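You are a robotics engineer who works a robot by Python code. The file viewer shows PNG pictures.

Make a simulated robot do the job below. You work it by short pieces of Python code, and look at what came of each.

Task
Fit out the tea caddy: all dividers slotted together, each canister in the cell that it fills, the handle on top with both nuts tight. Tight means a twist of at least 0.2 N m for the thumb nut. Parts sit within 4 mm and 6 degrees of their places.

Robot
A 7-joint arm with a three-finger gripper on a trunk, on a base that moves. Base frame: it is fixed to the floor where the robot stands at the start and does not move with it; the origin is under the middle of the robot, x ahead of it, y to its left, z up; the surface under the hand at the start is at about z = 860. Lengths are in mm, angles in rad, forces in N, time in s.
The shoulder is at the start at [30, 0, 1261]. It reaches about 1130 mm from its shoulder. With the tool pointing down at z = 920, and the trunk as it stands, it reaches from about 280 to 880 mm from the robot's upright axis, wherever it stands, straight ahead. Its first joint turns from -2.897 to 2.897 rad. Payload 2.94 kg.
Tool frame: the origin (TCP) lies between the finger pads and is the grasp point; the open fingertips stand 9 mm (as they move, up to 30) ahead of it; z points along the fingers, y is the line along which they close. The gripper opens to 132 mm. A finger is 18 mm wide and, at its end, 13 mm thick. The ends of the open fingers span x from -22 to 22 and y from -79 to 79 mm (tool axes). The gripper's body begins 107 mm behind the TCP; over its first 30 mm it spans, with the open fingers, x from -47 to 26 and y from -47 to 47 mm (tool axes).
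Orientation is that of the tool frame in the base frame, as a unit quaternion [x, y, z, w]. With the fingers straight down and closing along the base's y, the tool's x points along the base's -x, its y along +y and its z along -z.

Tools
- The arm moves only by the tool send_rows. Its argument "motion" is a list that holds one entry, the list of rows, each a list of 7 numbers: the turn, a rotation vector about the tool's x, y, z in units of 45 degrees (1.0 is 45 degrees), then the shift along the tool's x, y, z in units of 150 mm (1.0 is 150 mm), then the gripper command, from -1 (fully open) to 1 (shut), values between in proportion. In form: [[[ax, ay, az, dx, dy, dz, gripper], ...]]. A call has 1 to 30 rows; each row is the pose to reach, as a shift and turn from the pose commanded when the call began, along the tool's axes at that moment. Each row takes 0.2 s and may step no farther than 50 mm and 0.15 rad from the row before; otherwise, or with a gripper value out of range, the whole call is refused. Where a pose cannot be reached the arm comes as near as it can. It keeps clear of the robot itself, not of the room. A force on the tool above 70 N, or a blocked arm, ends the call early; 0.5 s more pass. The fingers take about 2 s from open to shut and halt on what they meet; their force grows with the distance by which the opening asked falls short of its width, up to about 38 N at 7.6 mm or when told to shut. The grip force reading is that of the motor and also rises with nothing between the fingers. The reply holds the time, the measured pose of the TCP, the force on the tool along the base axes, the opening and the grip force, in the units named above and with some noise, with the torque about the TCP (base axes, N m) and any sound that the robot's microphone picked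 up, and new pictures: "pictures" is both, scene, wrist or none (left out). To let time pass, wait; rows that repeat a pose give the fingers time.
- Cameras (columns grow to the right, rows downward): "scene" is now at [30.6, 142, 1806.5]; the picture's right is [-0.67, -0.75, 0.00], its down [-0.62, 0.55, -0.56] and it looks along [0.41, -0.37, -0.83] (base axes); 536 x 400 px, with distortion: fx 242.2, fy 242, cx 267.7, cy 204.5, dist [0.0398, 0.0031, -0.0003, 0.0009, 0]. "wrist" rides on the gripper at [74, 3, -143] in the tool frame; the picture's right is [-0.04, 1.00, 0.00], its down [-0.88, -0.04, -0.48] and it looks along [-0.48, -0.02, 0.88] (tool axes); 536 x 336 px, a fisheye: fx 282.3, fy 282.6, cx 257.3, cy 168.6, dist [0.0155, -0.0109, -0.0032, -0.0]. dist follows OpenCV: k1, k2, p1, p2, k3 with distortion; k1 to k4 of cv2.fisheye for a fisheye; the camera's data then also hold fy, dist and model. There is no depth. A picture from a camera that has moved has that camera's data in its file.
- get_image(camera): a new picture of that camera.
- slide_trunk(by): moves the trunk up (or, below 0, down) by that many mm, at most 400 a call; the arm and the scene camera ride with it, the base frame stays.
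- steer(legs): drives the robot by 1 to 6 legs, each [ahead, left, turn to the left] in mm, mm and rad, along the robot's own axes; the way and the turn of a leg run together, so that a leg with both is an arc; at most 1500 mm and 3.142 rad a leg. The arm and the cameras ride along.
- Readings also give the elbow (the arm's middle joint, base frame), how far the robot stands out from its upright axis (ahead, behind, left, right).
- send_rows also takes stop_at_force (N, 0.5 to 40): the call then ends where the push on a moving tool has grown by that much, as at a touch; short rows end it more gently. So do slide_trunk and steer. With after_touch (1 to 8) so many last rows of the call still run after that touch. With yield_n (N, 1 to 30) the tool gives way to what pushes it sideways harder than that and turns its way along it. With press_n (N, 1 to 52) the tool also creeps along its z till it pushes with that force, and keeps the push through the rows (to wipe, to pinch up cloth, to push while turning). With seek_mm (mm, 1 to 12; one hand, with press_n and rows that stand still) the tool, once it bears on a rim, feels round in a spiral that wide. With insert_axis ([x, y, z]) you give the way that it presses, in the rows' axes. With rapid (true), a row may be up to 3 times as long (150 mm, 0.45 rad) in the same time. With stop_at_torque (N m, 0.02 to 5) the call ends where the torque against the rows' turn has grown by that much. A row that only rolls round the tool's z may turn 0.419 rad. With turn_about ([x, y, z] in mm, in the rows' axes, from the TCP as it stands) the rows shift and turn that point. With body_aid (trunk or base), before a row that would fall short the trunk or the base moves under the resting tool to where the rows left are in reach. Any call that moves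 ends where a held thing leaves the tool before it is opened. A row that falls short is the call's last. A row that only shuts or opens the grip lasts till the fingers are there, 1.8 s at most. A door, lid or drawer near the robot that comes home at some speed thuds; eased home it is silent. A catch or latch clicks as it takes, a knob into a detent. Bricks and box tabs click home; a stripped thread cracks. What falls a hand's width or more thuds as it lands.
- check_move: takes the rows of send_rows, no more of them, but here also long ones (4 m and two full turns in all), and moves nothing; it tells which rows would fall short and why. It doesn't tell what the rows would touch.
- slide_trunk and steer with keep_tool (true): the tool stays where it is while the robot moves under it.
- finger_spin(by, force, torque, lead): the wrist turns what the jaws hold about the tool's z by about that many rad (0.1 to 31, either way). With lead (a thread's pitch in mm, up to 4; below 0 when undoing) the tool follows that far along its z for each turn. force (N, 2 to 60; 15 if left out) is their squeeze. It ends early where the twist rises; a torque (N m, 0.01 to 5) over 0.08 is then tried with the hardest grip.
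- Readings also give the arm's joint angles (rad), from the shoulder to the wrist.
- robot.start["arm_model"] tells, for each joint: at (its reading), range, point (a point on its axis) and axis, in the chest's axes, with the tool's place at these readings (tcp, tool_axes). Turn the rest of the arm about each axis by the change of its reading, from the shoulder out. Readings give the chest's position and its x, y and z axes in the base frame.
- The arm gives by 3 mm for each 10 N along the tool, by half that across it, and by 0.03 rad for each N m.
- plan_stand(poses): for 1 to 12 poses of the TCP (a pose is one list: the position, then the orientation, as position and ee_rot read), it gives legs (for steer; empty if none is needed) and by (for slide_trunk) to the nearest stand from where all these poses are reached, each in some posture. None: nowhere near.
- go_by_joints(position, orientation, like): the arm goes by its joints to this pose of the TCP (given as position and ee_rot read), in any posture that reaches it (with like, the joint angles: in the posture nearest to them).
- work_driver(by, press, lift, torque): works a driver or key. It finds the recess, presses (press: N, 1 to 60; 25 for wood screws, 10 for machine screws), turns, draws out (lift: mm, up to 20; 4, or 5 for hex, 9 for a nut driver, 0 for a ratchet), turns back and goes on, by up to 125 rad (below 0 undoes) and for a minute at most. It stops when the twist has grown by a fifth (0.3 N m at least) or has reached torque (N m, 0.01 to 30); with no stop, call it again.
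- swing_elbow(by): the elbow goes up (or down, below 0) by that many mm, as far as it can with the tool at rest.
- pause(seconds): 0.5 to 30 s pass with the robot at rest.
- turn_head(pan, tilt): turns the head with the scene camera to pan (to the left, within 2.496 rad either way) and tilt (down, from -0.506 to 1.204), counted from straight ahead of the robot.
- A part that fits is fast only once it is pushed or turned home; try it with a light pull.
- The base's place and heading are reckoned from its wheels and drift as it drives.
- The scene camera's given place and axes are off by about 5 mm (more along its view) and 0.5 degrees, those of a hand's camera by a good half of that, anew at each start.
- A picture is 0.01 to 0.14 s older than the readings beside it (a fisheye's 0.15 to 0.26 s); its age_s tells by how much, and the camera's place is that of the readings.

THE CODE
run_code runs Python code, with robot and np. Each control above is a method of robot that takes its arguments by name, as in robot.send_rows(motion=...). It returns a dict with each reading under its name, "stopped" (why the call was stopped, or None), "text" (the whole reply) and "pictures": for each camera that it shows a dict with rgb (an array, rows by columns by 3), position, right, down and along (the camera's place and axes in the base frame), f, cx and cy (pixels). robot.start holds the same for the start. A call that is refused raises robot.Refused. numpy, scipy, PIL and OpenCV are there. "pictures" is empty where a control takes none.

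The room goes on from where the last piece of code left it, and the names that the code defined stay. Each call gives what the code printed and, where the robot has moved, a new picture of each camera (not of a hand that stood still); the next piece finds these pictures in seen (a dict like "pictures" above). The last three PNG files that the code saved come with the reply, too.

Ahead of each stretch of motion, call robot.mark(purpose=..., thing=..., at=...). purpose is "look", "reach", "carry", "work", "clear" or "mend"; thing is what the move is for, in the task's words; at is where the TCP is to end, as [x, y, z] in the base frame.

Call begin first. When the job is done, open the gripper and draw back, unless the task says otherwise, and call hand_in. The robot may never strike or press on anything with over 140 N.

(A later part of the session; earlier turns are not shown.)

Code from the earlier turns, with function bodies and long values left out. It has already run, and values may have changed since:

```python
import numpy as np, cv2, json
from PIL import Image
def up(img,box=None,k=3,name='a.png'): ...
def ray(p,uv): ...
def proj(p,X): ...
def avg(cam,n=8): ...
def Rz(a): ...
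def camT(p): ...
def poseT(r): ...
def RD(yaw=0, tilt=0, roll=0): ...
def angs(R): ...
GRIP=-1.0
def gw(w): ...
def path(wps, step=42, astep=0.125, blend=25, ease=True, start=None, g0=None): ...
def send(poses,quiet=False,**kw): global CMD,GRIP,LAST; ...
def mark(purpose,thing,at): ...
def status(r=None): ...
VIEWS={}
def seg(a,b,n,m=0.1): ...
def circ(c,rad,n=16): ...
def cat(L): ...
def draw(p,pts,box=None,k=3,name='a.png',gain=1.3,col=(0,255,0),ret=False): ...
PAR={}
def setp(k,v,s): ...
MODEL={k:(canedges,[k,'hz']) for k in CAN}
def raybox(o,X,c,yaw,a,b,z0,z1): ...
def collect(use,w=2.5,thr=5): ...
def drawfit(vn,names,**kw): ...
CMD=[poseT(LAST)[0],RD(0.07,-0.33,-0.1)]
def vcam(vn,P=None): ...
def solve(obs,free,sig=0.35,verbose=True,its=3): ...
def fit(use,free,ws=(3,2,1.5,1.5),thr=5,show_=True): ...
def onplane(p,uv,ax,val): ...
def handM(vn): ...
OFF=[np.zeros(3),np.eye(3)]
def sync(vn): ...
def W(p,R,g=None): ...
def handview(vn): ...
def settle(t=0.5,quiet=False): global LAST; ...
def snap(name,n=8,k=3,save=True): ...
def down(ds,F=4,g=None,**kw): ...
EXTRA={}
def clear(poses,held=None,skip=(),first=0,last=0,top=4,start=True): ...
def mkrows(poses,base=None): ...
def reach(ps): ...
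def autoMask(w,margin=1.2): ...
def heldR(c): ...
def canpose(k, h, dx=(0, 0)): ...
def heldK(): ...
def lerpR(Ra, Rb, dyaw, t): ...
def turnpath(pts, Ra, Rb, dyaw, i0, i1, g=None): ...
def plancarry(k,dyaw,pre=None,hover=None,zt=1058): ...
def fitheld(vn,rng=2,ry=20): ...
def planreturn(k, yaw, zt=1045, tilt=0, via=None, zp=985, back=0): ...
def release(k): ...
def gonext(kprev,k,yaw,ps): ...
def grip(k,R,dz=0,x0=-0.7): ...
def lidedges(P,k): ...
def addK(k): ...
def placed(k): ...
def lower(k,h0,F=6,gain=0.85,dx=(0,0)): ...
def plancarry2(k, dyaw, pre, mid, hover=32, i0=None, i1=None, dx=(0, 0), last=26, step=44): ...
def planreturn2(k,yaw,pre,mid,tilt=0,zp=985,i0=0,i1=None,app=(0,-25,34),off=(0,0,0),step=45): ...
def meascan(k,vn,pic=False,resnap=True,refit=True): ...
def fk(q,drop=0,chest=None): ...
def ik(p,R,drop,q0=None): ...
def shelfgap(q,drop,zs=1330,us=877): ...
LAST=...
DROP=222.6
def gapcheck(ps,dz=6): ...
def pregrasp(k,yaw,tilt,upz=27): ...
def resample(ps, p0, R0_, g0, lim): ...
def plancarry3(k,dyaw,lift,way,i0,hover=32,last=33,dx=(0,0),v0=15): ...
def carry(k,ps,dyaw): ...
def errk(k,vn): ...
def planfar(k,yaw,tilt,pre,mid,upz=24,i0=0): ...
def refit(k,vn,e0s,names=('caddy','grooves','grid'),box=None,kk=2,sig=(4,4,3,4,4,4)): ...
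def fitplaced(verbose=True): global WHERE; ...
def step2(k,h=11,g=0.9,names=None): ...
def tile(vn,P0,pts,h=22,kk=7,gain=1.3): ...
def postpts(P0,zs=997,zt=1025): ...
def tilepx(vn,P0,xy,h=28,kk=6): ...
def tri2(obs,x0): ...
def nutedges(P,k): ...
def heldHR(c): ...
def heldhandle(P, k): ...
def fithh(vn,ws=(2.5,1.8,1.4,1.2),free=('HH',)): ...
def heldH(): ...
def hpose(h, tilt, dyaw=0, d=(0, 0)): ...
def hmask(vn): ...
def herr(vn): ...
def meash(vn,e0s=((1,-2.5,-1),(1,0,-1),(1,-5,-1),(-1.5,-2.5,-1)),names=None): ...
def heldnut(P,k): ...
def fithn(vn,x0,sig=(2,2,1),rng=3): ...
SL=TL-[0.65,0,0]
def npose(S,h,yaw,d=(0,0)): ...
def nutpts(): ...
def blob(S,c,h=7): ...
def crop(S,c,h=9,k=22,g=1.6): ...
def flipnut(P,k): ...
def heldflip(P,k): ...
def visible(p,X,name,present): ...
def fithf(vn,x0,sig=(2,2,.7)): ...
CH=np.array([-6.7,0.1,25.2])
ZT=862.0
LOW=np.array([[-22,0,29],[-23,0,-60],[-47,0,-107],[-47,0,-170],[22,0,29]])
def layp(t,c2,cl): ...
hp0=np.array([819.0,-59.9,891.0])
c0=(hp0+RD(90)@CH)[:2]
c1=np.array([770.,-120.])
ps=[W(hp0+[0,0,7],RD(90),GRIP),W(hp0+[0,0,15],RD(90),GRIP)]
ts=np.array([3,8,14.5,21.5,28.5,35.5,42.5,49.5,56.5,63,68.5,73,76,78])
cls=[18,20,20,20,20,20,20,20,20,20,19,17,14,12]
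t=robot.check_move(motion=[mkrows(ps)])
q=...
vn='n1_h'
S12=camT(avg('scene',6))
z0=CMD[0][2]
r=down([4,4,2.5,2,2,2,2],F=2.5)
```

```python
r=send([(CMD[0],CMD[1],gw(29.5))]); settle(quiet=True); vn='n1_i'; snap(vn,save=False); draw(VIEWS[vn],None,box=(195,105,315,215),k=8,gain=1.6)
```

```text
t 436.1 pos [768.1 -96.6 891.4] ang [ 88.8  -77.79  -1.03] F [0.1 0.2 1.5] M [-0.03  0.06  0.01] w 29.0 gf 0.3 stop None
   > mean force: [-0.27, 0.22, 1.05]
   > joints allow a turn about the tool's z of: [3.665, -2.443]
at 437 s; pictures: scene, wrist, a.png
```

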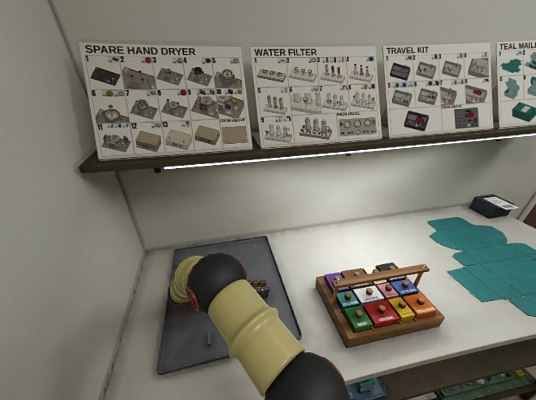

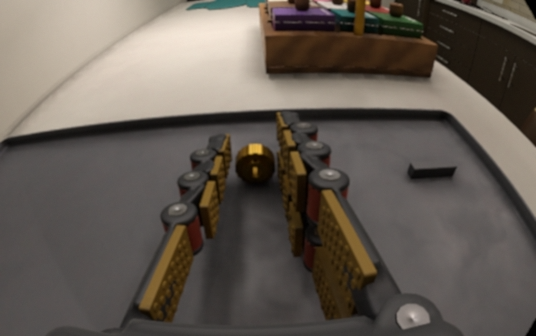

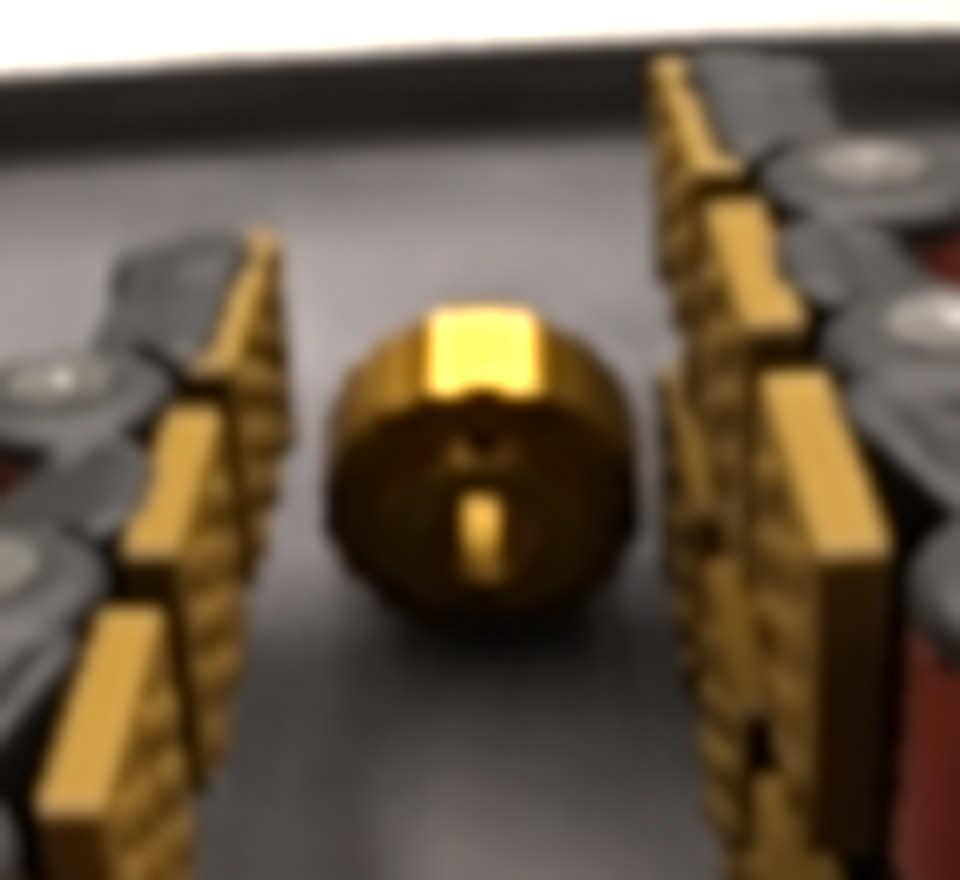

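```python
hp=CMD[0]-OFF[0]; Rr=poseT(LAST)[1]; hv=handview('n1_i'); p=vcam(hv)
# the nut's middle lies 13 mm over the tray, on the ray through its outline's centre
d=ray(p,(195+483/8-.5,105+467/8-.5))[0]; hp_=np.array([770.3,-96.5,889.8]); o=hp_+Rr@p['position']; dw=Rr@d; s_=np.linalg.norm(CH+[-3.5,0,0]-p['position']); print((o+dw*s_).round(1),'cmd-based hand',hp.round(1))
NS=(o+dw*s_)[:2]
CMD[0]=hp_+OFF[0]; CMD[1]=RD(90,-77.8)
w_=gw(42); p0=CMD[0].copy(); tgt=np.array([NS[0]+27.5,NS[1]-4-22-7,907.5])
ps=[W(hp_+[0,0,14],RD(90,-77.8),w_),W(hp_+[0,0,31],RD(90,-76),w_)]
ts=np.array([71,64,56.5,49,41.5,34,26.5,19,11.5,5,1,0]); 
for t in ts:
    f=1-t/78; R=RD(90,-t); z=ZT+38-(LOW@R.T)[:,2].min(); xy=hp_[:2]+(tgt[:2]-hp_[:2])*f; ps.append(W(np.r_[xy,z],R,w_))
ps[-1]=W(tgt+[0,0,11],RD(90),w_); ps.append(W(tgt,RD(90),w_)); print(np.array([p[0] for p in ps]).round())
if reach(ps):
    mark('mend','thumb nut',tgt); send([(p0,CMD[1],w_)],quiet=True); send(ps[:-2]); settle(quiet=True); vn='n1_j'; snap(vn,k=2)
    S12=camT(avg('scene',6)); up(np.clip(S12['f32']*1.4,0,255).astype(np.uint8),(220,250,310,320),10,'s.png')
```

```text
[ 769.7 -119.   874.5] cmd-based hand [767.2 -97.8 891.1]
[[ 771.  -96.  904.]
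 [ 771.  -96.  921.]
 [ 773. -101.  931.]
 [ 776. -105.  933.]
 [ 778. -111.  935.]
 [ 781. -116.  936.]
 [ 783. -121.  937.]
 [ 786. -127.  937.]
 [ 788. -132.  936.]
 [ 791. -137.  935.]
 [ 794. -143.  933.]
 [ 796. -147.  931.]
 [ 797. -150.  930.]
 [ 798. -151.  919.]
 [ 798. -151.  908.]]
every row is in reach
t 441.4 pos [ 794.9 -150.3  930.5] ang [89.69 -1.04 -0.2 ] F [-0.  -0.7 -0.3] M [ 0.    0.   -0.06] w 42.2 gf 0.0 stop None
   > joints allow a turn about the tool's z of: [4.538, -1.396]
at 442 s; pictures: scene, wrist, w.png, s.png
```

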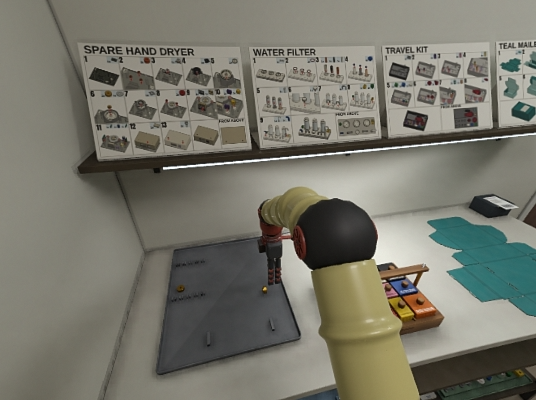

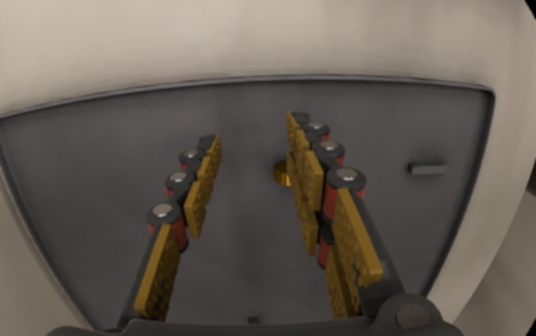

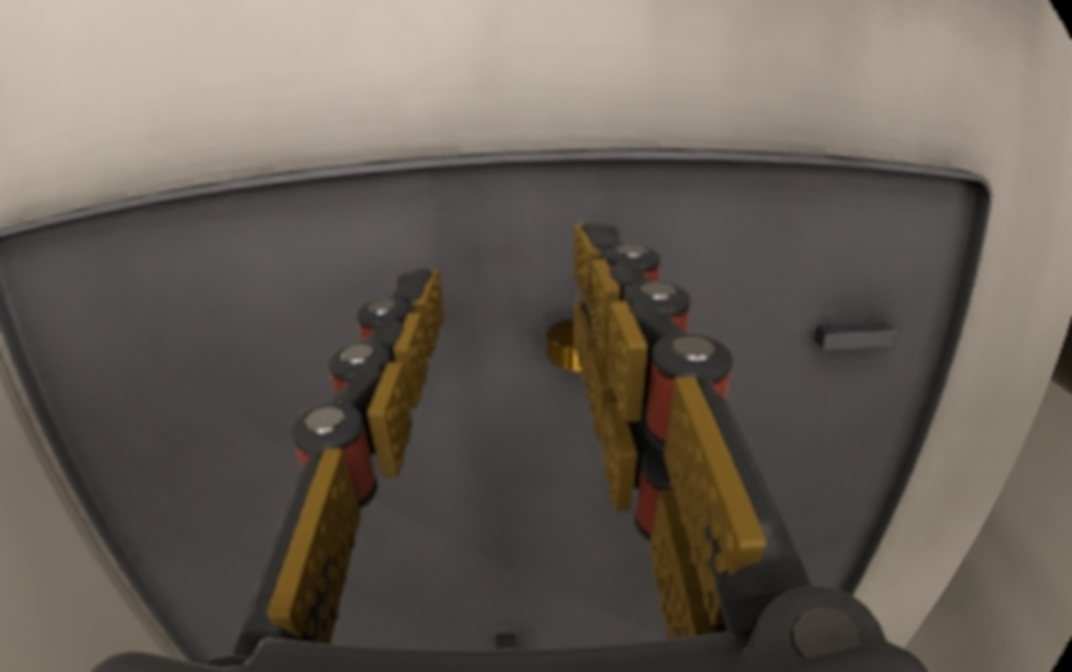

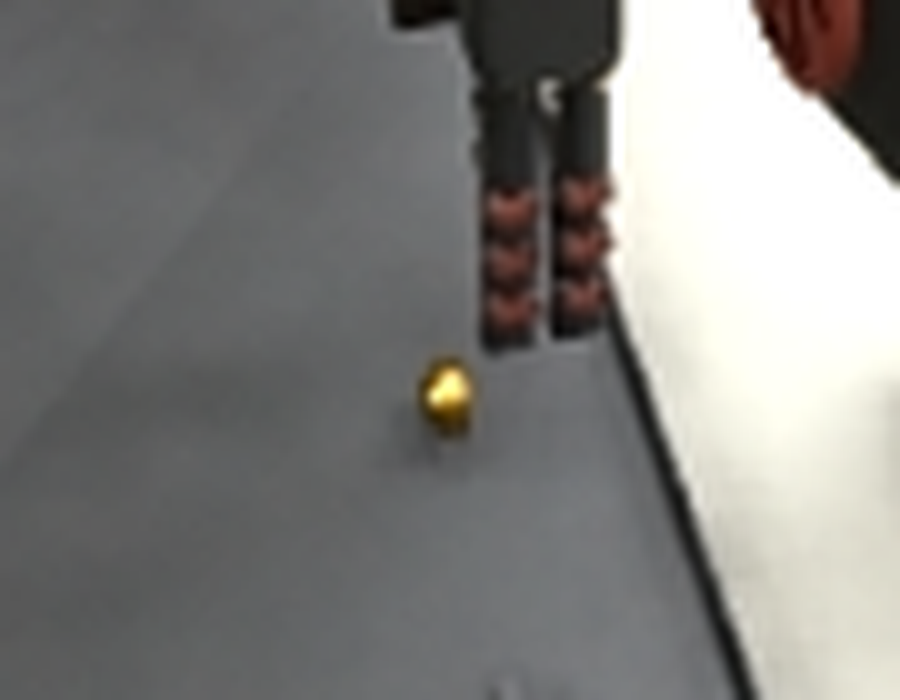

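```python
p=vcam(handview('n1_j')); hp=CMD[0]-OFF[0]; hR=CMD[1]
d=hR@ray(p,(273.3,173.3))[0]; o=hp+hR@p['position']; x=o+d*(875-o[2])/d[2]; print('rim point',x.round(1),'-> centre',(x+[-13,0,0]).round(1),NS)
c=x[:2]+[-13,0]
if np.abs(c-NS).max()<6:
    tgt=np.array([c[0]+27.5,c[1]-4-22-6,907.5]); R=RD(90); w_=gw(42)
    ps=[W(tgt+[0,0,11],R,w_),W(tgt+[0,0.5,1],R,w_),W(tgt+[0,4,0],R,w_),W(tgt+[0,8,0],R,w_),W(tgt+[0,11.5,0],R,w_),W(tgt+[0,15,0.5],R,w_),W(tgt+[0,17,4],R,w_),W(tgt+[-2,19,14],R,w_),W(tgt+[-13,31,19],R,w_),W(tgt+[-24,45,17],R,w_),W(tgt+[-27.5,50,15],R,w_)]
    mark('mend','thumb nut',tgt+[-27.5,50,15]); send(ps); settle(quiet=True); vn='n1_k'; snap(vn,k=2); draw(VIEWS[vn],None,box=(205,85,305,185),k=8,gain=1.6)
```

```text
rim point [ 783.3 -117.7  875. ] -> centre [ 770.3 -117.7  875. ] [ 769.73220168 -118.9954391 ]
t 444.6 pos [767.2 -98.4 926.3] ang [89.76 -0.11 -0.5 ] F [-0.4  0.3  0.5] M [ 0.02  0.   -0.01] w 42.2 gf 0.1 stop None
   > joints allow a turn about the tool's z of: [4.363, -1.396]
at 445 s; pictures: scene, wrist, w.png, a.png
```

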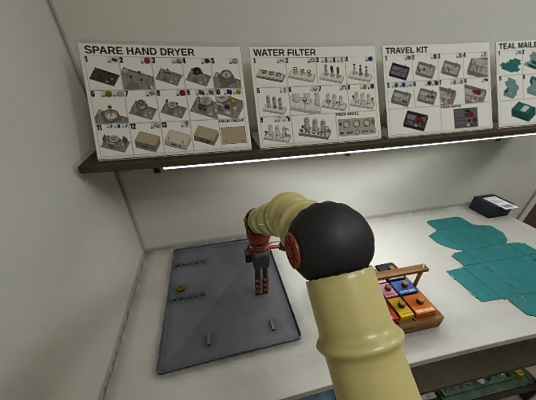

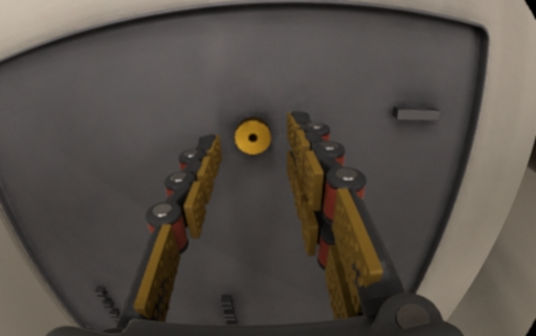

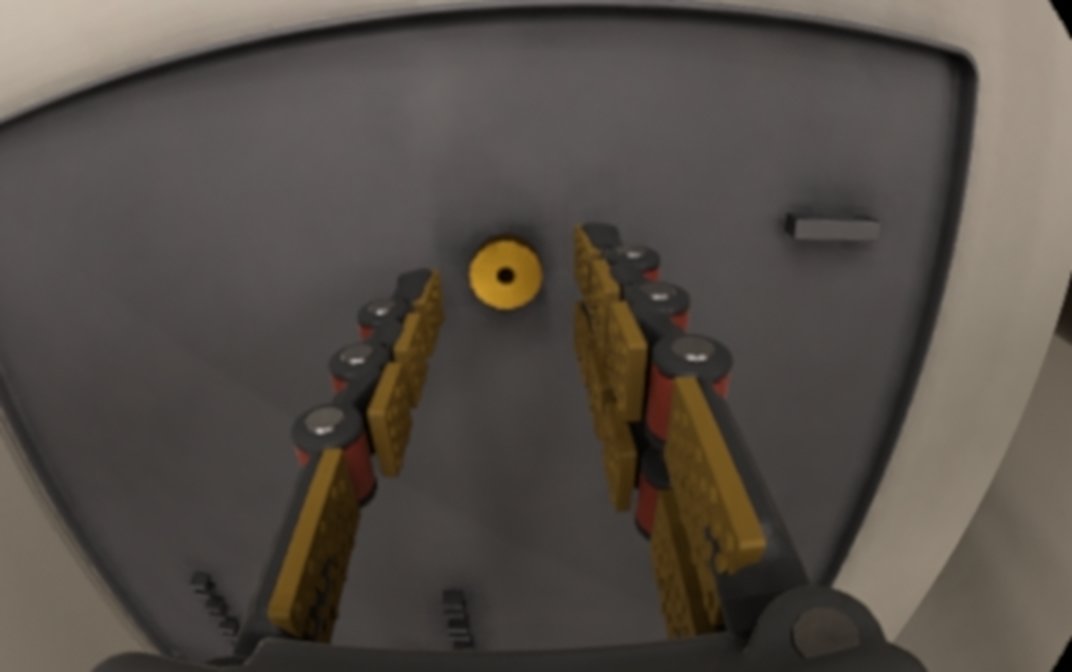

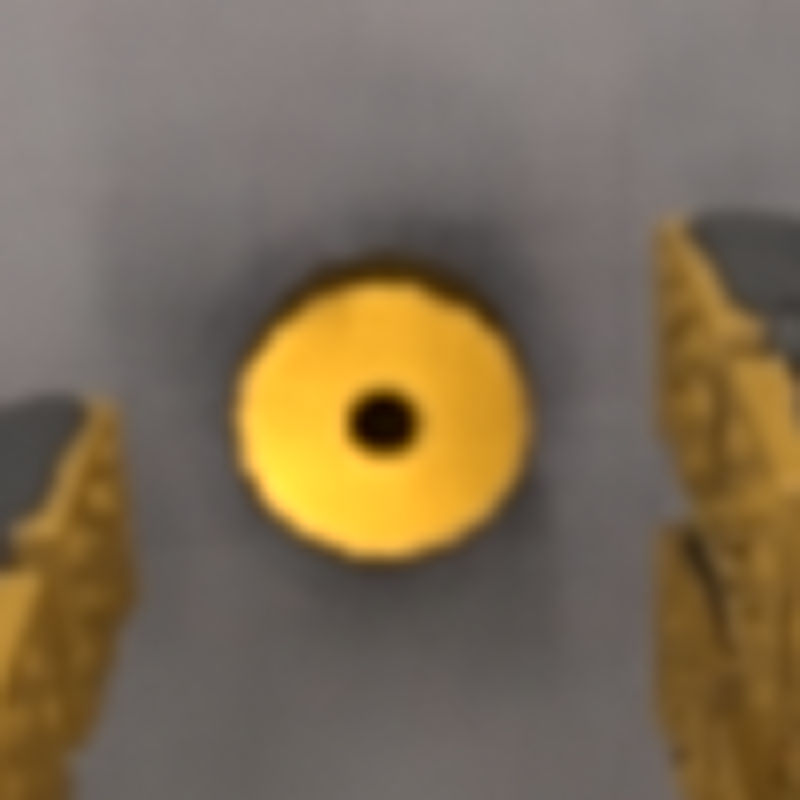

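```python
fithn('n1_k',[0,0,50.3],sig=(4,4,1.0),rng=5); hn=PAR['HN'].copy(); R=CMD[1]
g=CMD[0]+R@(hn-[-0.55,0.2,20.3]); print(g)
mark('reach','thumb nut',g)
send([(g+[0,0,17],R,gw(39)),(g+[0,0,6],R,gw(36)),(g+[0,0,1.5],R,gw(35)),(g,R,gw(35)),(g,R,gw(35))]); snap('n1_l',save=False); fithn('n1_l',[0,0,20.3])
```

```text
n 56 median abs px 0.161
HN [-2.45 -1.05 49.99] +- [0.26 0.07 0.63]
[771.97206903 -96.85017093 893.31460611]
t 446.1 pos [768.4 -95.6 894.9] ang [89.69 -0.14 -0.18] F [-0.1  0.5  0.2] M [-0.02  0.03 -0.01] w 35.2 gf 0.2 stop None
   > joints allow a turn about the tool's z of: [4.363, -1.396]
n 56 median abs px 0.207
HN [-0.03  1.52 21.01] +- [0.25 0.06 0.52]
at 446 s; pictures: scene, wrist, a.png
```

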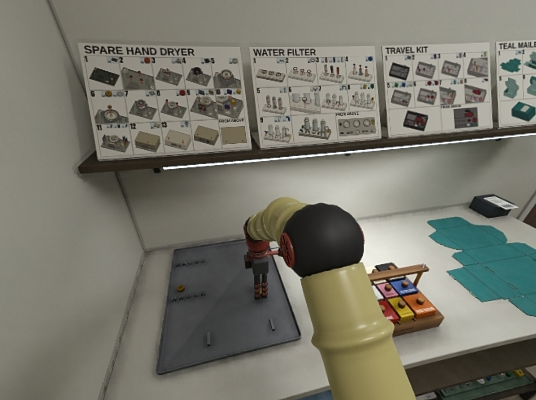

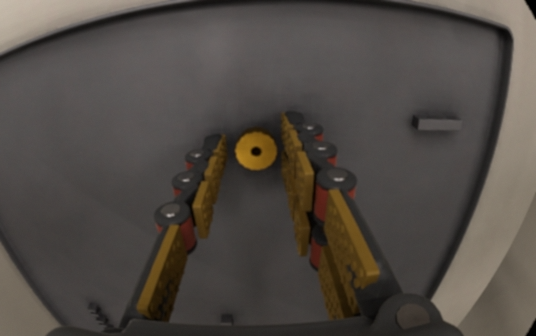

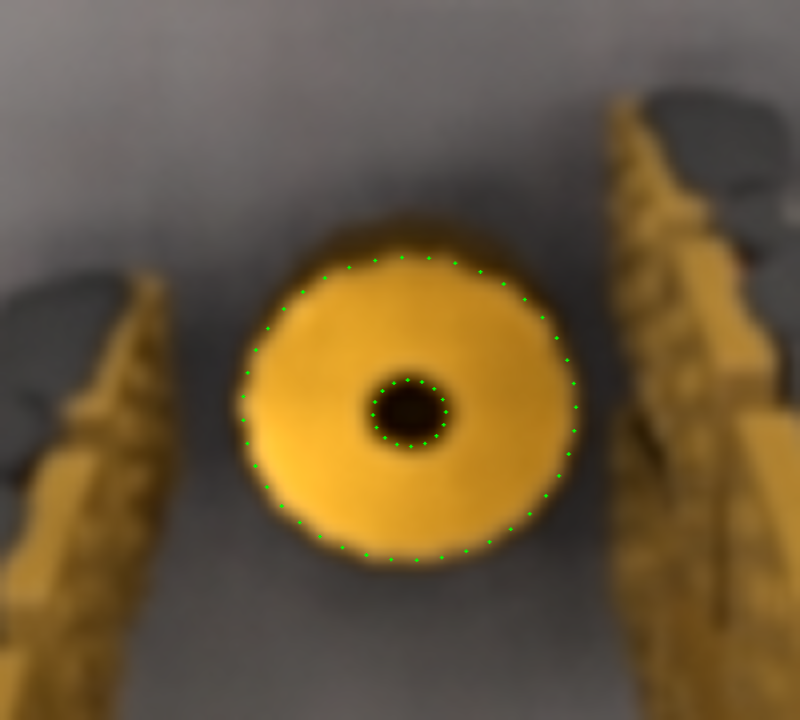

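```python
p1=CMD[0]+[-1.0,0,-1.3]; R=CMD[1]
send([(p1,R,gw(31.5))],quiet=True); r=send([(p1,R,gw(14))])
mark('carry','thumb nut',npose(SL,0,90)[0]); r=send([(p1+[0,0,7],R,GRIP),(p1+[0,0,15],R,GRIP)]); snap('n1_m',save=False); fithn('n1_m',[-0.5,0.2,19.8],sig=(2,2,.7))
```

```text
t 447.7 pos [768.9 -98.4 894.1] ang [89.69  0.18 -0.14] F [-0.2  0.6  0.2] M [-0.    0.02  0.02] w 24.2 gf 34.2 stop None
   > mean force: [-0.29, 0.29, 0.28]
   > joints allow a turn about the tool's z of: [4.363, -1.396]
t 448.5 pos [768.3 -96.2 909.7] ang [89.69  0.18 -0.14] F [-0.6  0.2 -1.5] M [-0.01  0.02 -0.03] w 24.2 gf 34.0 stop None
   > joints allow a turn about the tool's z of: [4.363, -1.396]
n 39 median abs px 0.231
HN [-0.69 -0.05 19.23] +- [0.27 0.1  0.54]
at 449 s; pictures: scene, wrist, a.png
```

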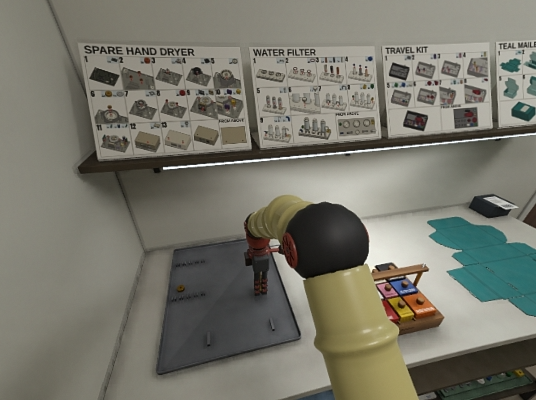

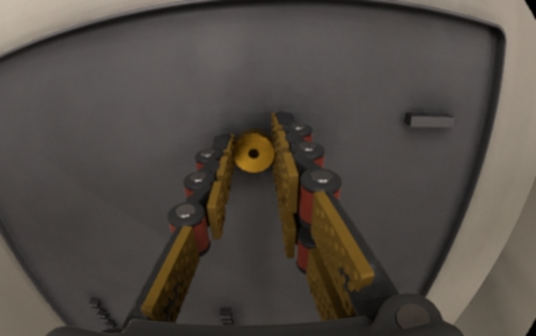

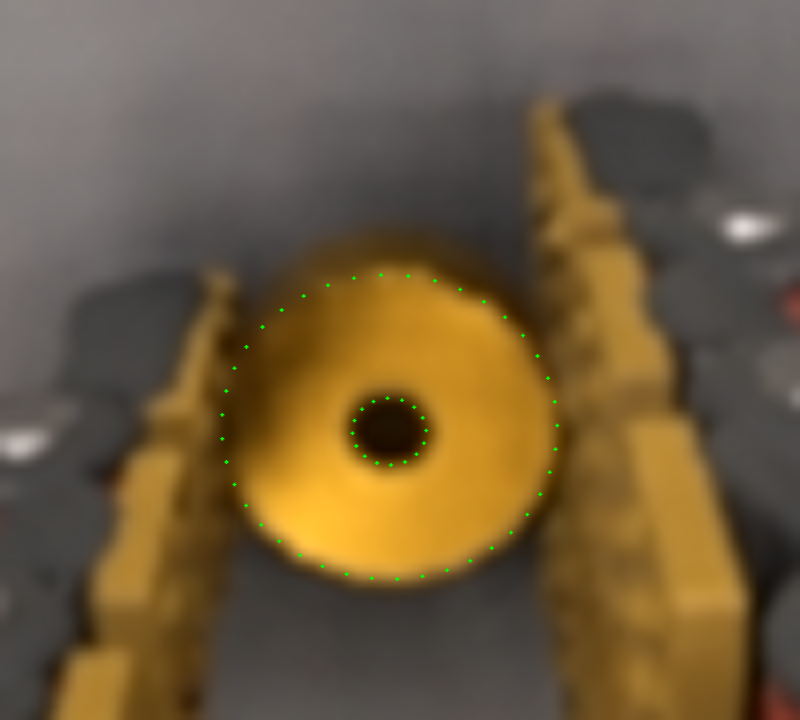

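```python
HN0=np.array([-0.75,0.0,19.4]); NT=11.0; EXTRA.pop('N1',None)
pc=CMD[0].copy(); Ra=CMD[1].copy(); OFF[0]=np.array([0.5,1.5,-0.5]); OFF[1]=np.eye(3)
tp,tR,_=W(*npose(SL,40,90))
ps=path([(pc+[-25,-35,70],Ra),([662,-275,1102],tR),(tp,tR)],step=30,blend=25); end=ps[-1][0]
ps=resample(ps,pc,Ra,GRIP,lambda x,s:min(32,12+0.3*s,10+0.4*np.linalg.norm(x-end)))
d=clear(ps,nutpts(),first=1,top=5)
if d>15 and reach(ps):
    r=send(ps); settle(quiet=True); vn='n1_n'; snap(vn,save=False); VIEWS[vn]['mask']=autoMask(VIEWS[vn]['w'],0.5)
    up(np.clip(VIEWS[vn]['f32']*1.3,0,255).astype(np.uint8),(205,80,305,190),8,'w.png'); up(VIEWS[vn]['rgb'],None,2,'a.png')
```

```text
rows 14 closest: [((32.2, 1), ('held', 'table')), ((33.0, 1), ('hand', 'table')), ((39.1, 13), ('held', 'post L')), ((40.4, 13), ('hand', 'post L')), ((51.8, 9), ('hand', 'handle'))]
every row is in reach
t 451.9 pos [ 634.5 -318.3 1097.2] ang [89.85 -0.38 -0.29] F [ 0.4 -0.2  0.4] M [-0.02  0.03  0.03] w 24.2 gf 34.1 stop None
   > joints allow a turn about the tool's z of: [4.887, -1.047]
at 452 s; pictures: scene, wrist, w.png, a.png
```

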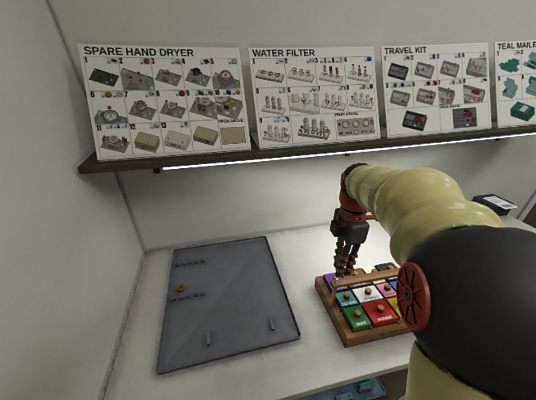

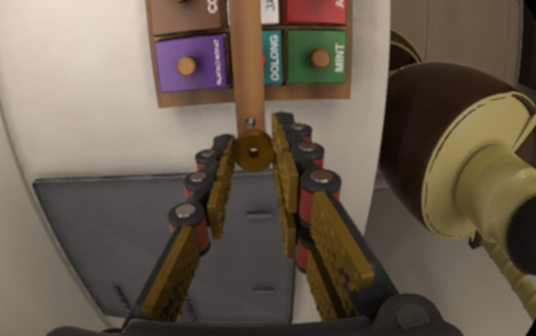

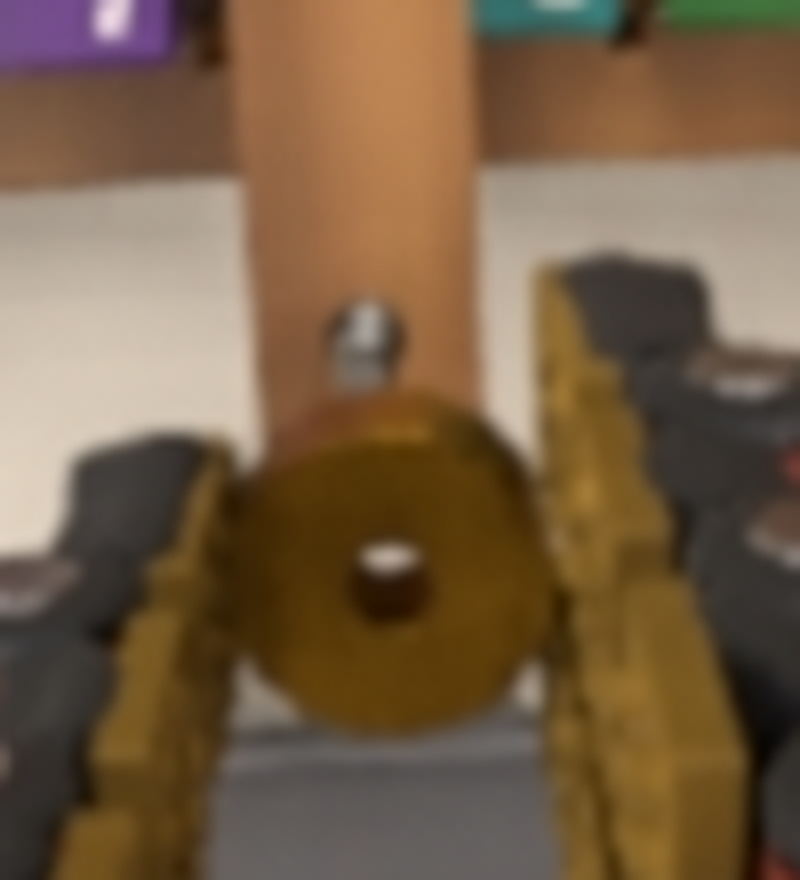

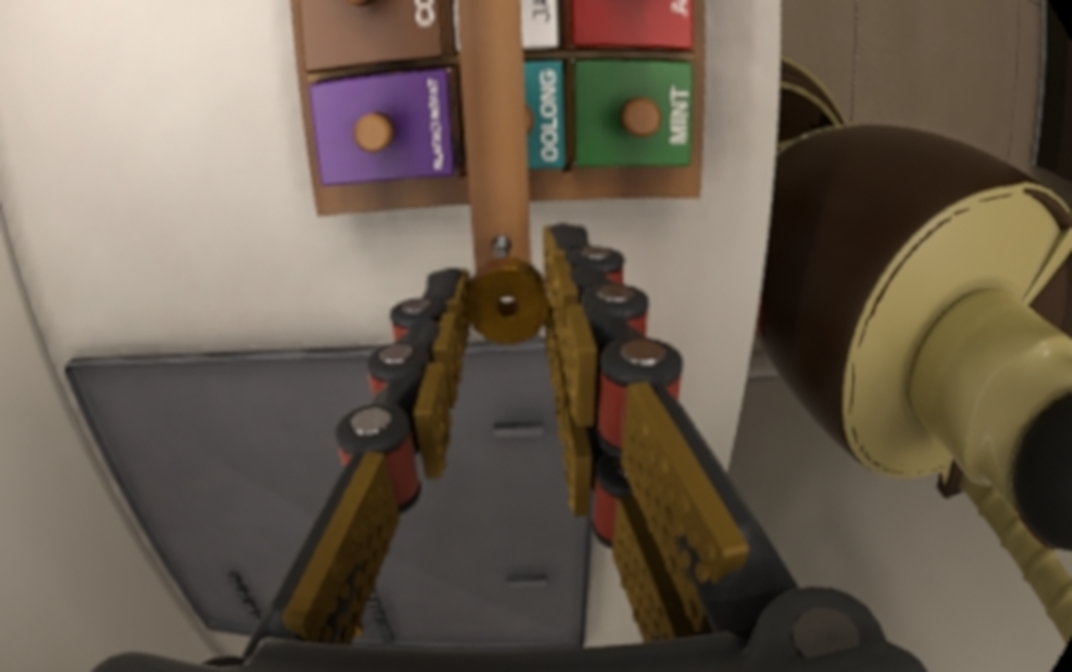

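```python
def baredges(P,k):
    u,yaw,z,v0=P['bar']; o=np.array([u,v0,z]); R=Rz(np.radians(yaw))
    X,T=cat([seg([s_*12.1,a,0],[s_*12.1,b,0],n,0) for s_ in(-1,1) for a,b,n in[(164,40,40),(-40,-164,40)]]+[seg([-10,e,0],[10,e,0],8,0) for e in(-167,167)])
    return o+X@R.T,T@R.T
MODEL['bar']=(baredges,['bar']); setp('bar',[SL[0],PAR['caddy'][2],1008.5,PAR['caddy'][1]],[1.5,.3,1.5,1])
def nmask(vn,bar=True):
    m=autoMask(VIEWS[vn]['w'],0.5).copy(); p=vcam(handview(vn)); val=1 if m.max()==1 else 255
    P_=proj(p,np.vstack([circ(HN0,15,24)[0],circ(HN0+[0,0,9],15,24)[0]])); cv2.fillConvexPoly(m,cv2.convexHull(P_.round().astype(np.int32)),val); return m
_vis7=visible
def visible(p,X,name,present):
    v=_vis7(p,X,name,present)
    if BARON[0] and (name in('caddy','grooves','grid') or name.startswith('K')): v&=~raybox(p['position'],X,[PAR['bar'][0],PAR['bar'][3]],0,29,340,997,1010)
    return v
BARON=[True]; NK2=fitplaced(False); KN=['caddy','grooves','grid']+['K'+j for j in NK2 if NK2[j]>25]
def locn(vn,e0s,names,sig=(4,4,3,2,2,2)):
    VIEWS[vn]['mask']=nmask(vn); best=None
    for e0 in e0s:
        setp('e_'+vn,np.r_[e0,0,0,0],list(sig))
        for w in(3,2,1.5,1.2): solve(collect({vn:names},w,4),['e_'+vn],verbose=False)
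        n=sum(len(o[2]) for o in collect({vn:names},0.9,4))
        if best is None or n>best[0]: best=(n,PAR['e_'+vn].copy())
    PAR['e_'+vn][:]=best[1]; print(best[0],best[1].round(2)); sync(vn)
BARON[0]=False; NK2=fitplaced(False); BARON[0]=True
vn='n1_n'; locn(vn,[(2,-2,-1),(2,0,-1),(0,-2,-1),(4,-2,-1)],KN)
fit({vn:['bar']},['bar'],ws=(3,2,1.5,1.2),thr=4)
p=vcam(vn); tip=onplane(p,(205+364.5/8-.5,80+368/8-.5),2,1025.1); hole=onplane(p,(205+366/8-.5,80+335/8-.5),2,PAR['bar'][2]); print('tip',tip.round(2),'hole',hole.round(2),'expected',SL.round(2))
hp,hR=handM(vn); print('nut mouth',(hp+hR@(HN0+[0,0,NT])).round(2))
drawfit(vn,KN+['bar'],k=4,box=(130,0,380,180)); draw(p,np.vstack([circ(tip,2.3,10)[0],circ([tip[0],tip[1],PAR['bar'][2]],3,10)[0]]),box=(232,105,272,140),k=20,name='w.png')
```

```text
146 [ 1.26 -1.44 -0.92  0.48  2.93 -2.01]
hand [ 635.57 -319.59 1096.4 ] [89.74 -0.19 -0.1 ] cmd-hand [ 3.81  2.23 -1.4 ] [0.19 0.1  0.26]
n 59 median abs px 0.136
bar [ 638.83   -0.05 1009.13 -471.96] +- [0.2  0.1  0.81 1.  ]
tip [ 638.78 -318.98 1025.1 ] hole [ 639.1  -317.06 1009.13] expected [ 638.88 -318.11 1025.1 ]
nut mouth [ 635.63 -318.94 1066.  ]
at 452 s; pictures: a.png, w.png
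```

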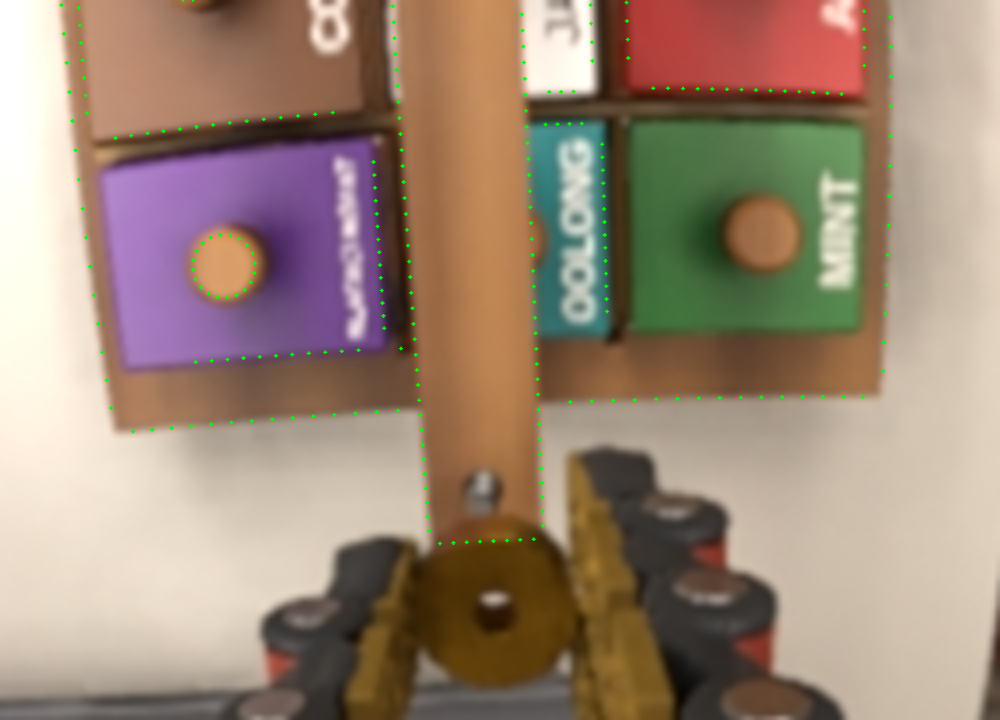

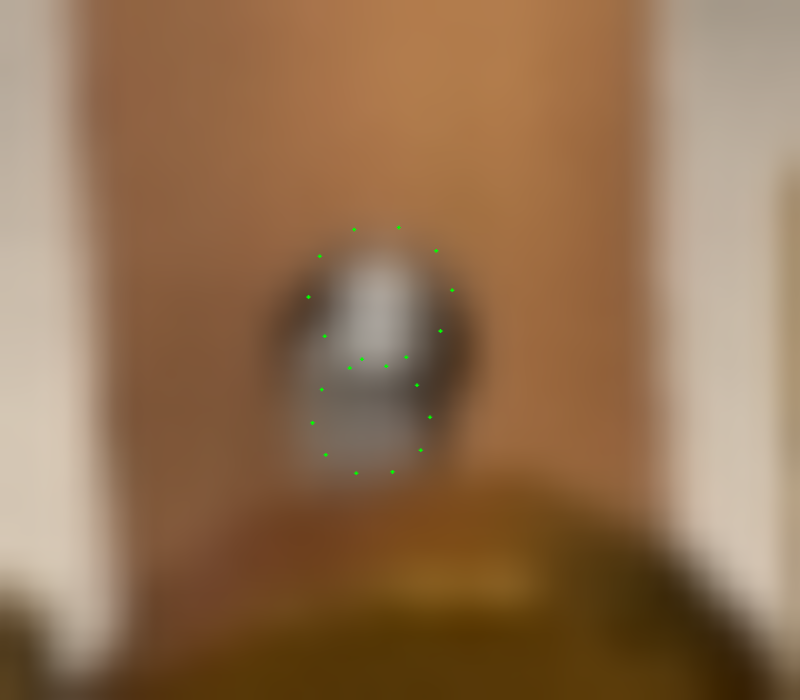

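```python
tip=onplane(p,(232+362/20-.5,105+449/20-.5),2,1025.1); print(tip.round(2)); S1_=np.array([639.05,-317.95,1025.1])
def nerr(vn,S):
    hp,hR=handM(vn); e=hp+hR@(HN0+[0,0,NT])-S; print('nut mouth - stud',e.round(2),'angles',angs(hR).round(2)); return e
tp,tR,_=W(*npose(S1_,3,90)); tp[:2]=CMD[0][:2]+0.92*(tp[:2]-CMD[0][:2])
send([(tp+[0,0,d],tR,GRIP) for d in(26,12,3.5,0)]); settle(quiet=True); vn='n1_o'; snap(vn,save=False)
locn(vn,[(1.3,-1.4,-1),(3,-1.4,-1),(1.3,-3.4,-1)],KN+['bar']); e=nerr(vn,S1_); drawfit(vn,KN+['bar'],k=4,box=(110,0,400,200))
fithn(vn,HN0,sig=(1,1,.2),rng=0); Image.open('a.png').save('w.png'); drawfit(vn,KN+['bar'],k=4,box=(110,0,400,200))
```

```text
[ 639.2 -317.8 1025.1]
t 453.6 pos [ 638.  -315.9 1058.1] ang [90.34  0.45 -0.36] F [ 0.9 -0.  -0.1] M [-0.03  0.01  0.04] w 24.2 gf 34.8 stop None
   > joints allow a turn about the tool's z of: [4.887, -1.047]
174 [ 1.51 -3.02  0.18 -0.53  2.54 -2.29]
hand [ 639.   -319.09 1058.62] [90.21  0.42 -0.21] cmd-hand [ 3.58  2.55 -1.52] [-0.23  0.31  0.06]
nut mouth - stud [ 0.06 -0.17  3.13] angles [90.21  0.42 -0.21]
n 34 median abs px 0.286
HN [-0.56 -0.18 19.41] +- [0.13 0.11 0.2 ]
at 454 s; pictures: scene, wrist, w.png, a.png
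```

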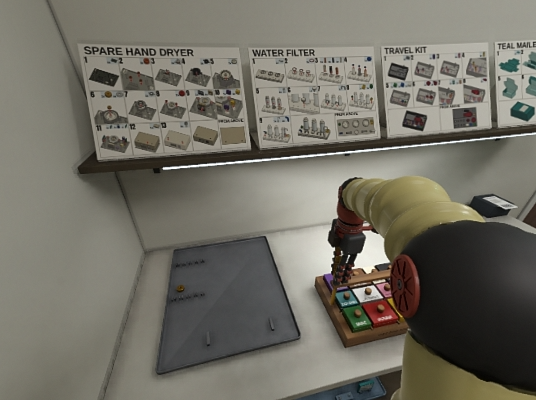

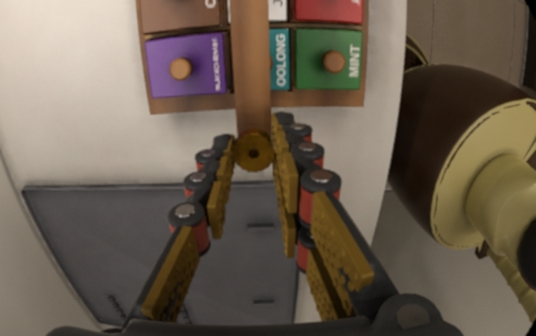

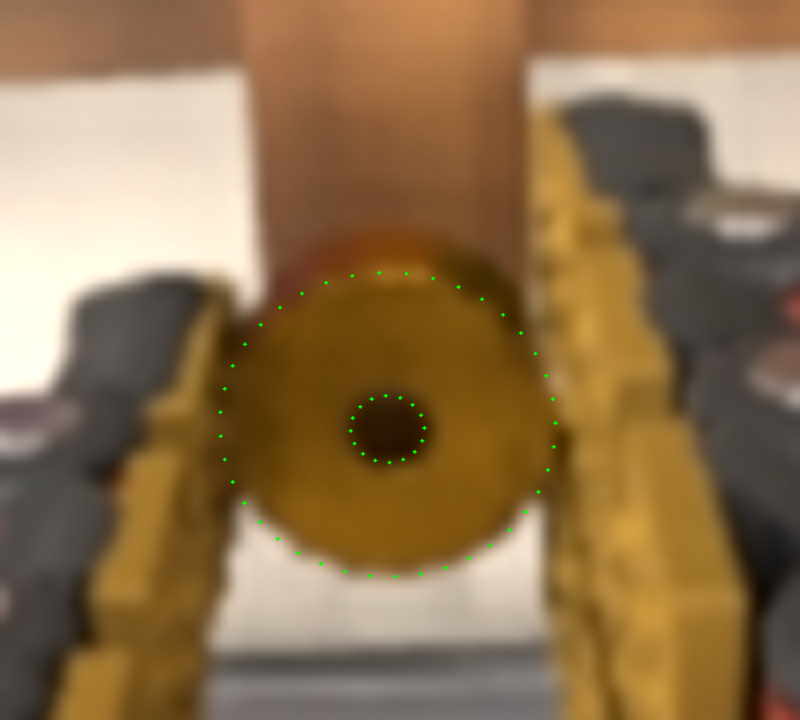

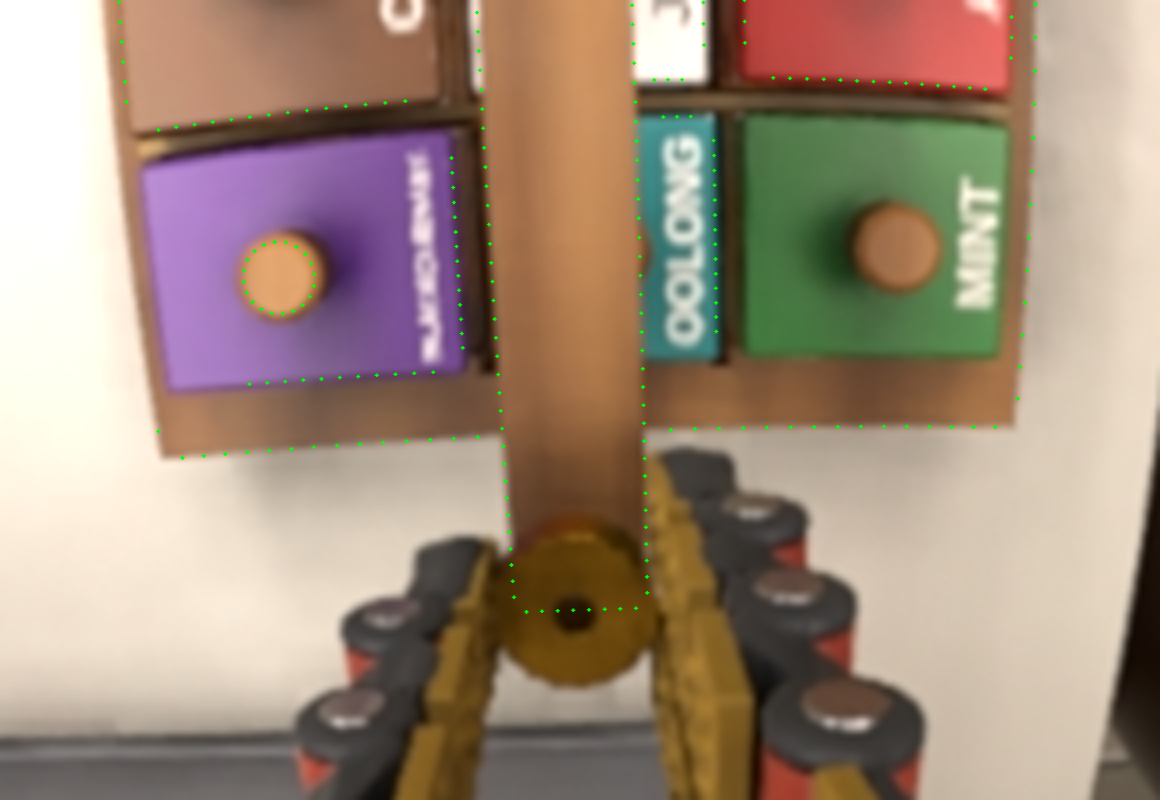

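```python
z0=CMD[0][2]; r=down([2,1.5,1.5,1.5,1.5,1.5,1.5],F=3); print('went',z0-CMD[0][2]); settle(); vn='n1_p'; snap(vn,save=False)
locn(vn,[(1.5,-3,0),(1.5,-1,0)],KN+['bar']); e=nerr(vn,S1_); fithn(vn,HN0,sig=(1,1,.2),rng=0)
```

```text
t 455.9 pos [ 637.5 -316.5 1047. ] ang [90.34  0.52 -0.27] F [-1.7  0.7  0. ] M [0.03 0.03 0.  ] w 24.2 gf 33.9 stop None
   > joints allow a turn about the tool's z of: [4.887, -1.047]
went 11.0
t 456.4 pos [ 637.5 -316.5 1046.9] ang [90.34  0.45 -0.36] F [-1.2  1.1 -0.9] M [0. 0. 0.] w 24.2 gf 34.5 stop None
   > mean force: [-0.97, 1.05, -0.35]
168 [ 1.67 -2.56  0.61 -0.3   2.93 -2.31]
hand [ 638.92 -319.16 1047.47] [90.2   0.43 -0.19] cmd-hand [ 3.66  2.61 -1.37] [-0.24  0.29  0.06]
nut mouth - stud [-0.03 -0.23 -8.02] angles [90.2   0.43 -0.19]
n 37 median abs px 0.436
HN [-0.45 -0.32 19.38] +- [0.13 0.12 0.2 ]
at 456 s; pictures: scene, wrist, a.png
```

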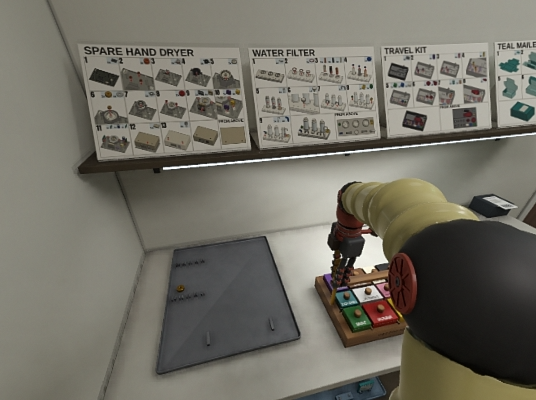

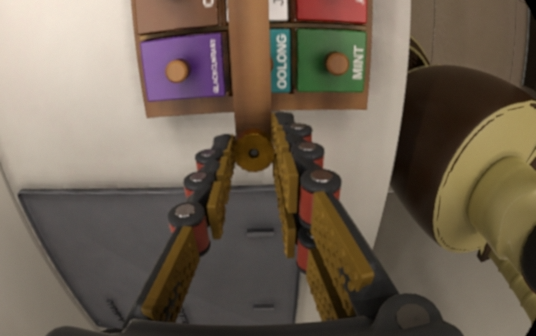

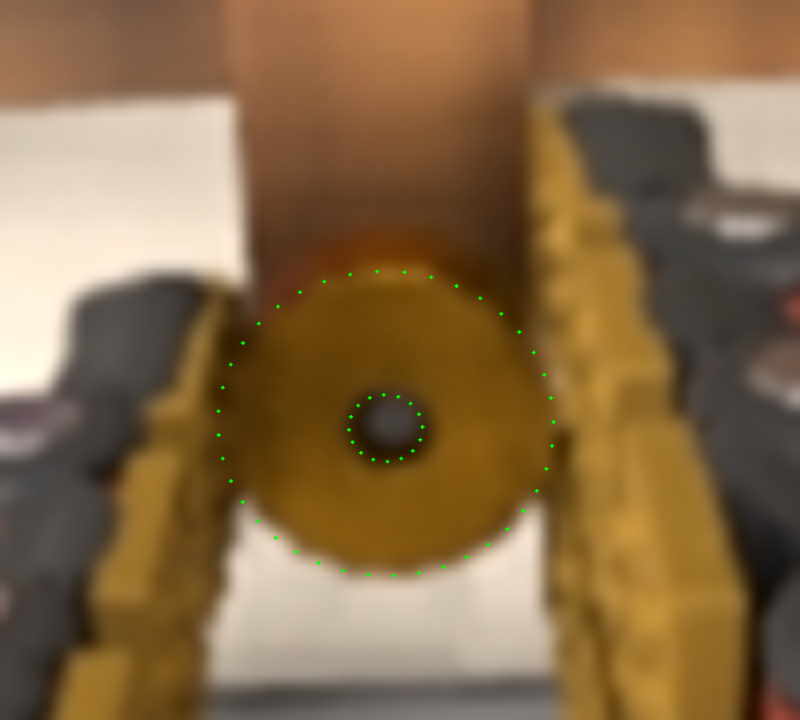

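```python
z0=CMD[0][2]; r=down([1.5,1.5,1.5,1.5,1.5,1.5],F=3); print('went',z0-CMD[0][2]); settle(); vn='n1_q'; snap(vn,save=False)
locn(vn,[(1.5,-3,0),(1.5,-1,0)],KN+['bar']); e=nerr(vn,S1_); fithn(vn,HN0,sig=(1,1,.2),rng=0)
```

```text
t 457.4 pos [ 638.8 -317.5 1046.2] ang [90.34  0.52 -0.27] F [-2.1  0.8 -0.1] M [-0.01  0.03  0.03] w 24.2 gf 33.9 stop stopped in row 2: the force on the tool changed by as much as was asked; the commanded pose now lies on the row's line, as far along as the tool got
   > joints allow a turn about the tool's z of: [4.887, -1.047]
   > stopped in row 2: the force on the tool changed by as much as was asked; the commanded pose now lies on the row's line, as far along as the tool got
went -0.10031881992358649
t 457.9 pos [ 638.8 -317.5 1046.2] ang [90.34  0.52 -0.27] F [-1.3 -0.4 -1.1] M [-0.01  0.04  0.02] w 24.2 gf 34.4 stop None
   > mean force: [-1.02, 1.05, -0.8]
162 [ 0.1  -1.63  0.23 -0.    3.22 -2.31]
hand [ 638.65 -319.12 1046.41] [90.2   0.52 -0.09] cmd-hand [ 0.17  1.64 -0.21] [ 0.   -0.18  0.13]
nut mouth - stud [-0.36 -0.14 -9.08] angles [90.2   0.52 -0.09]
n 33 median abs px 0.411
HN [-0.54  0.32 19.39] +- [0.13 0.13 0.2 ]
at 458 s; pictures: scene, wrist, a.png
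```

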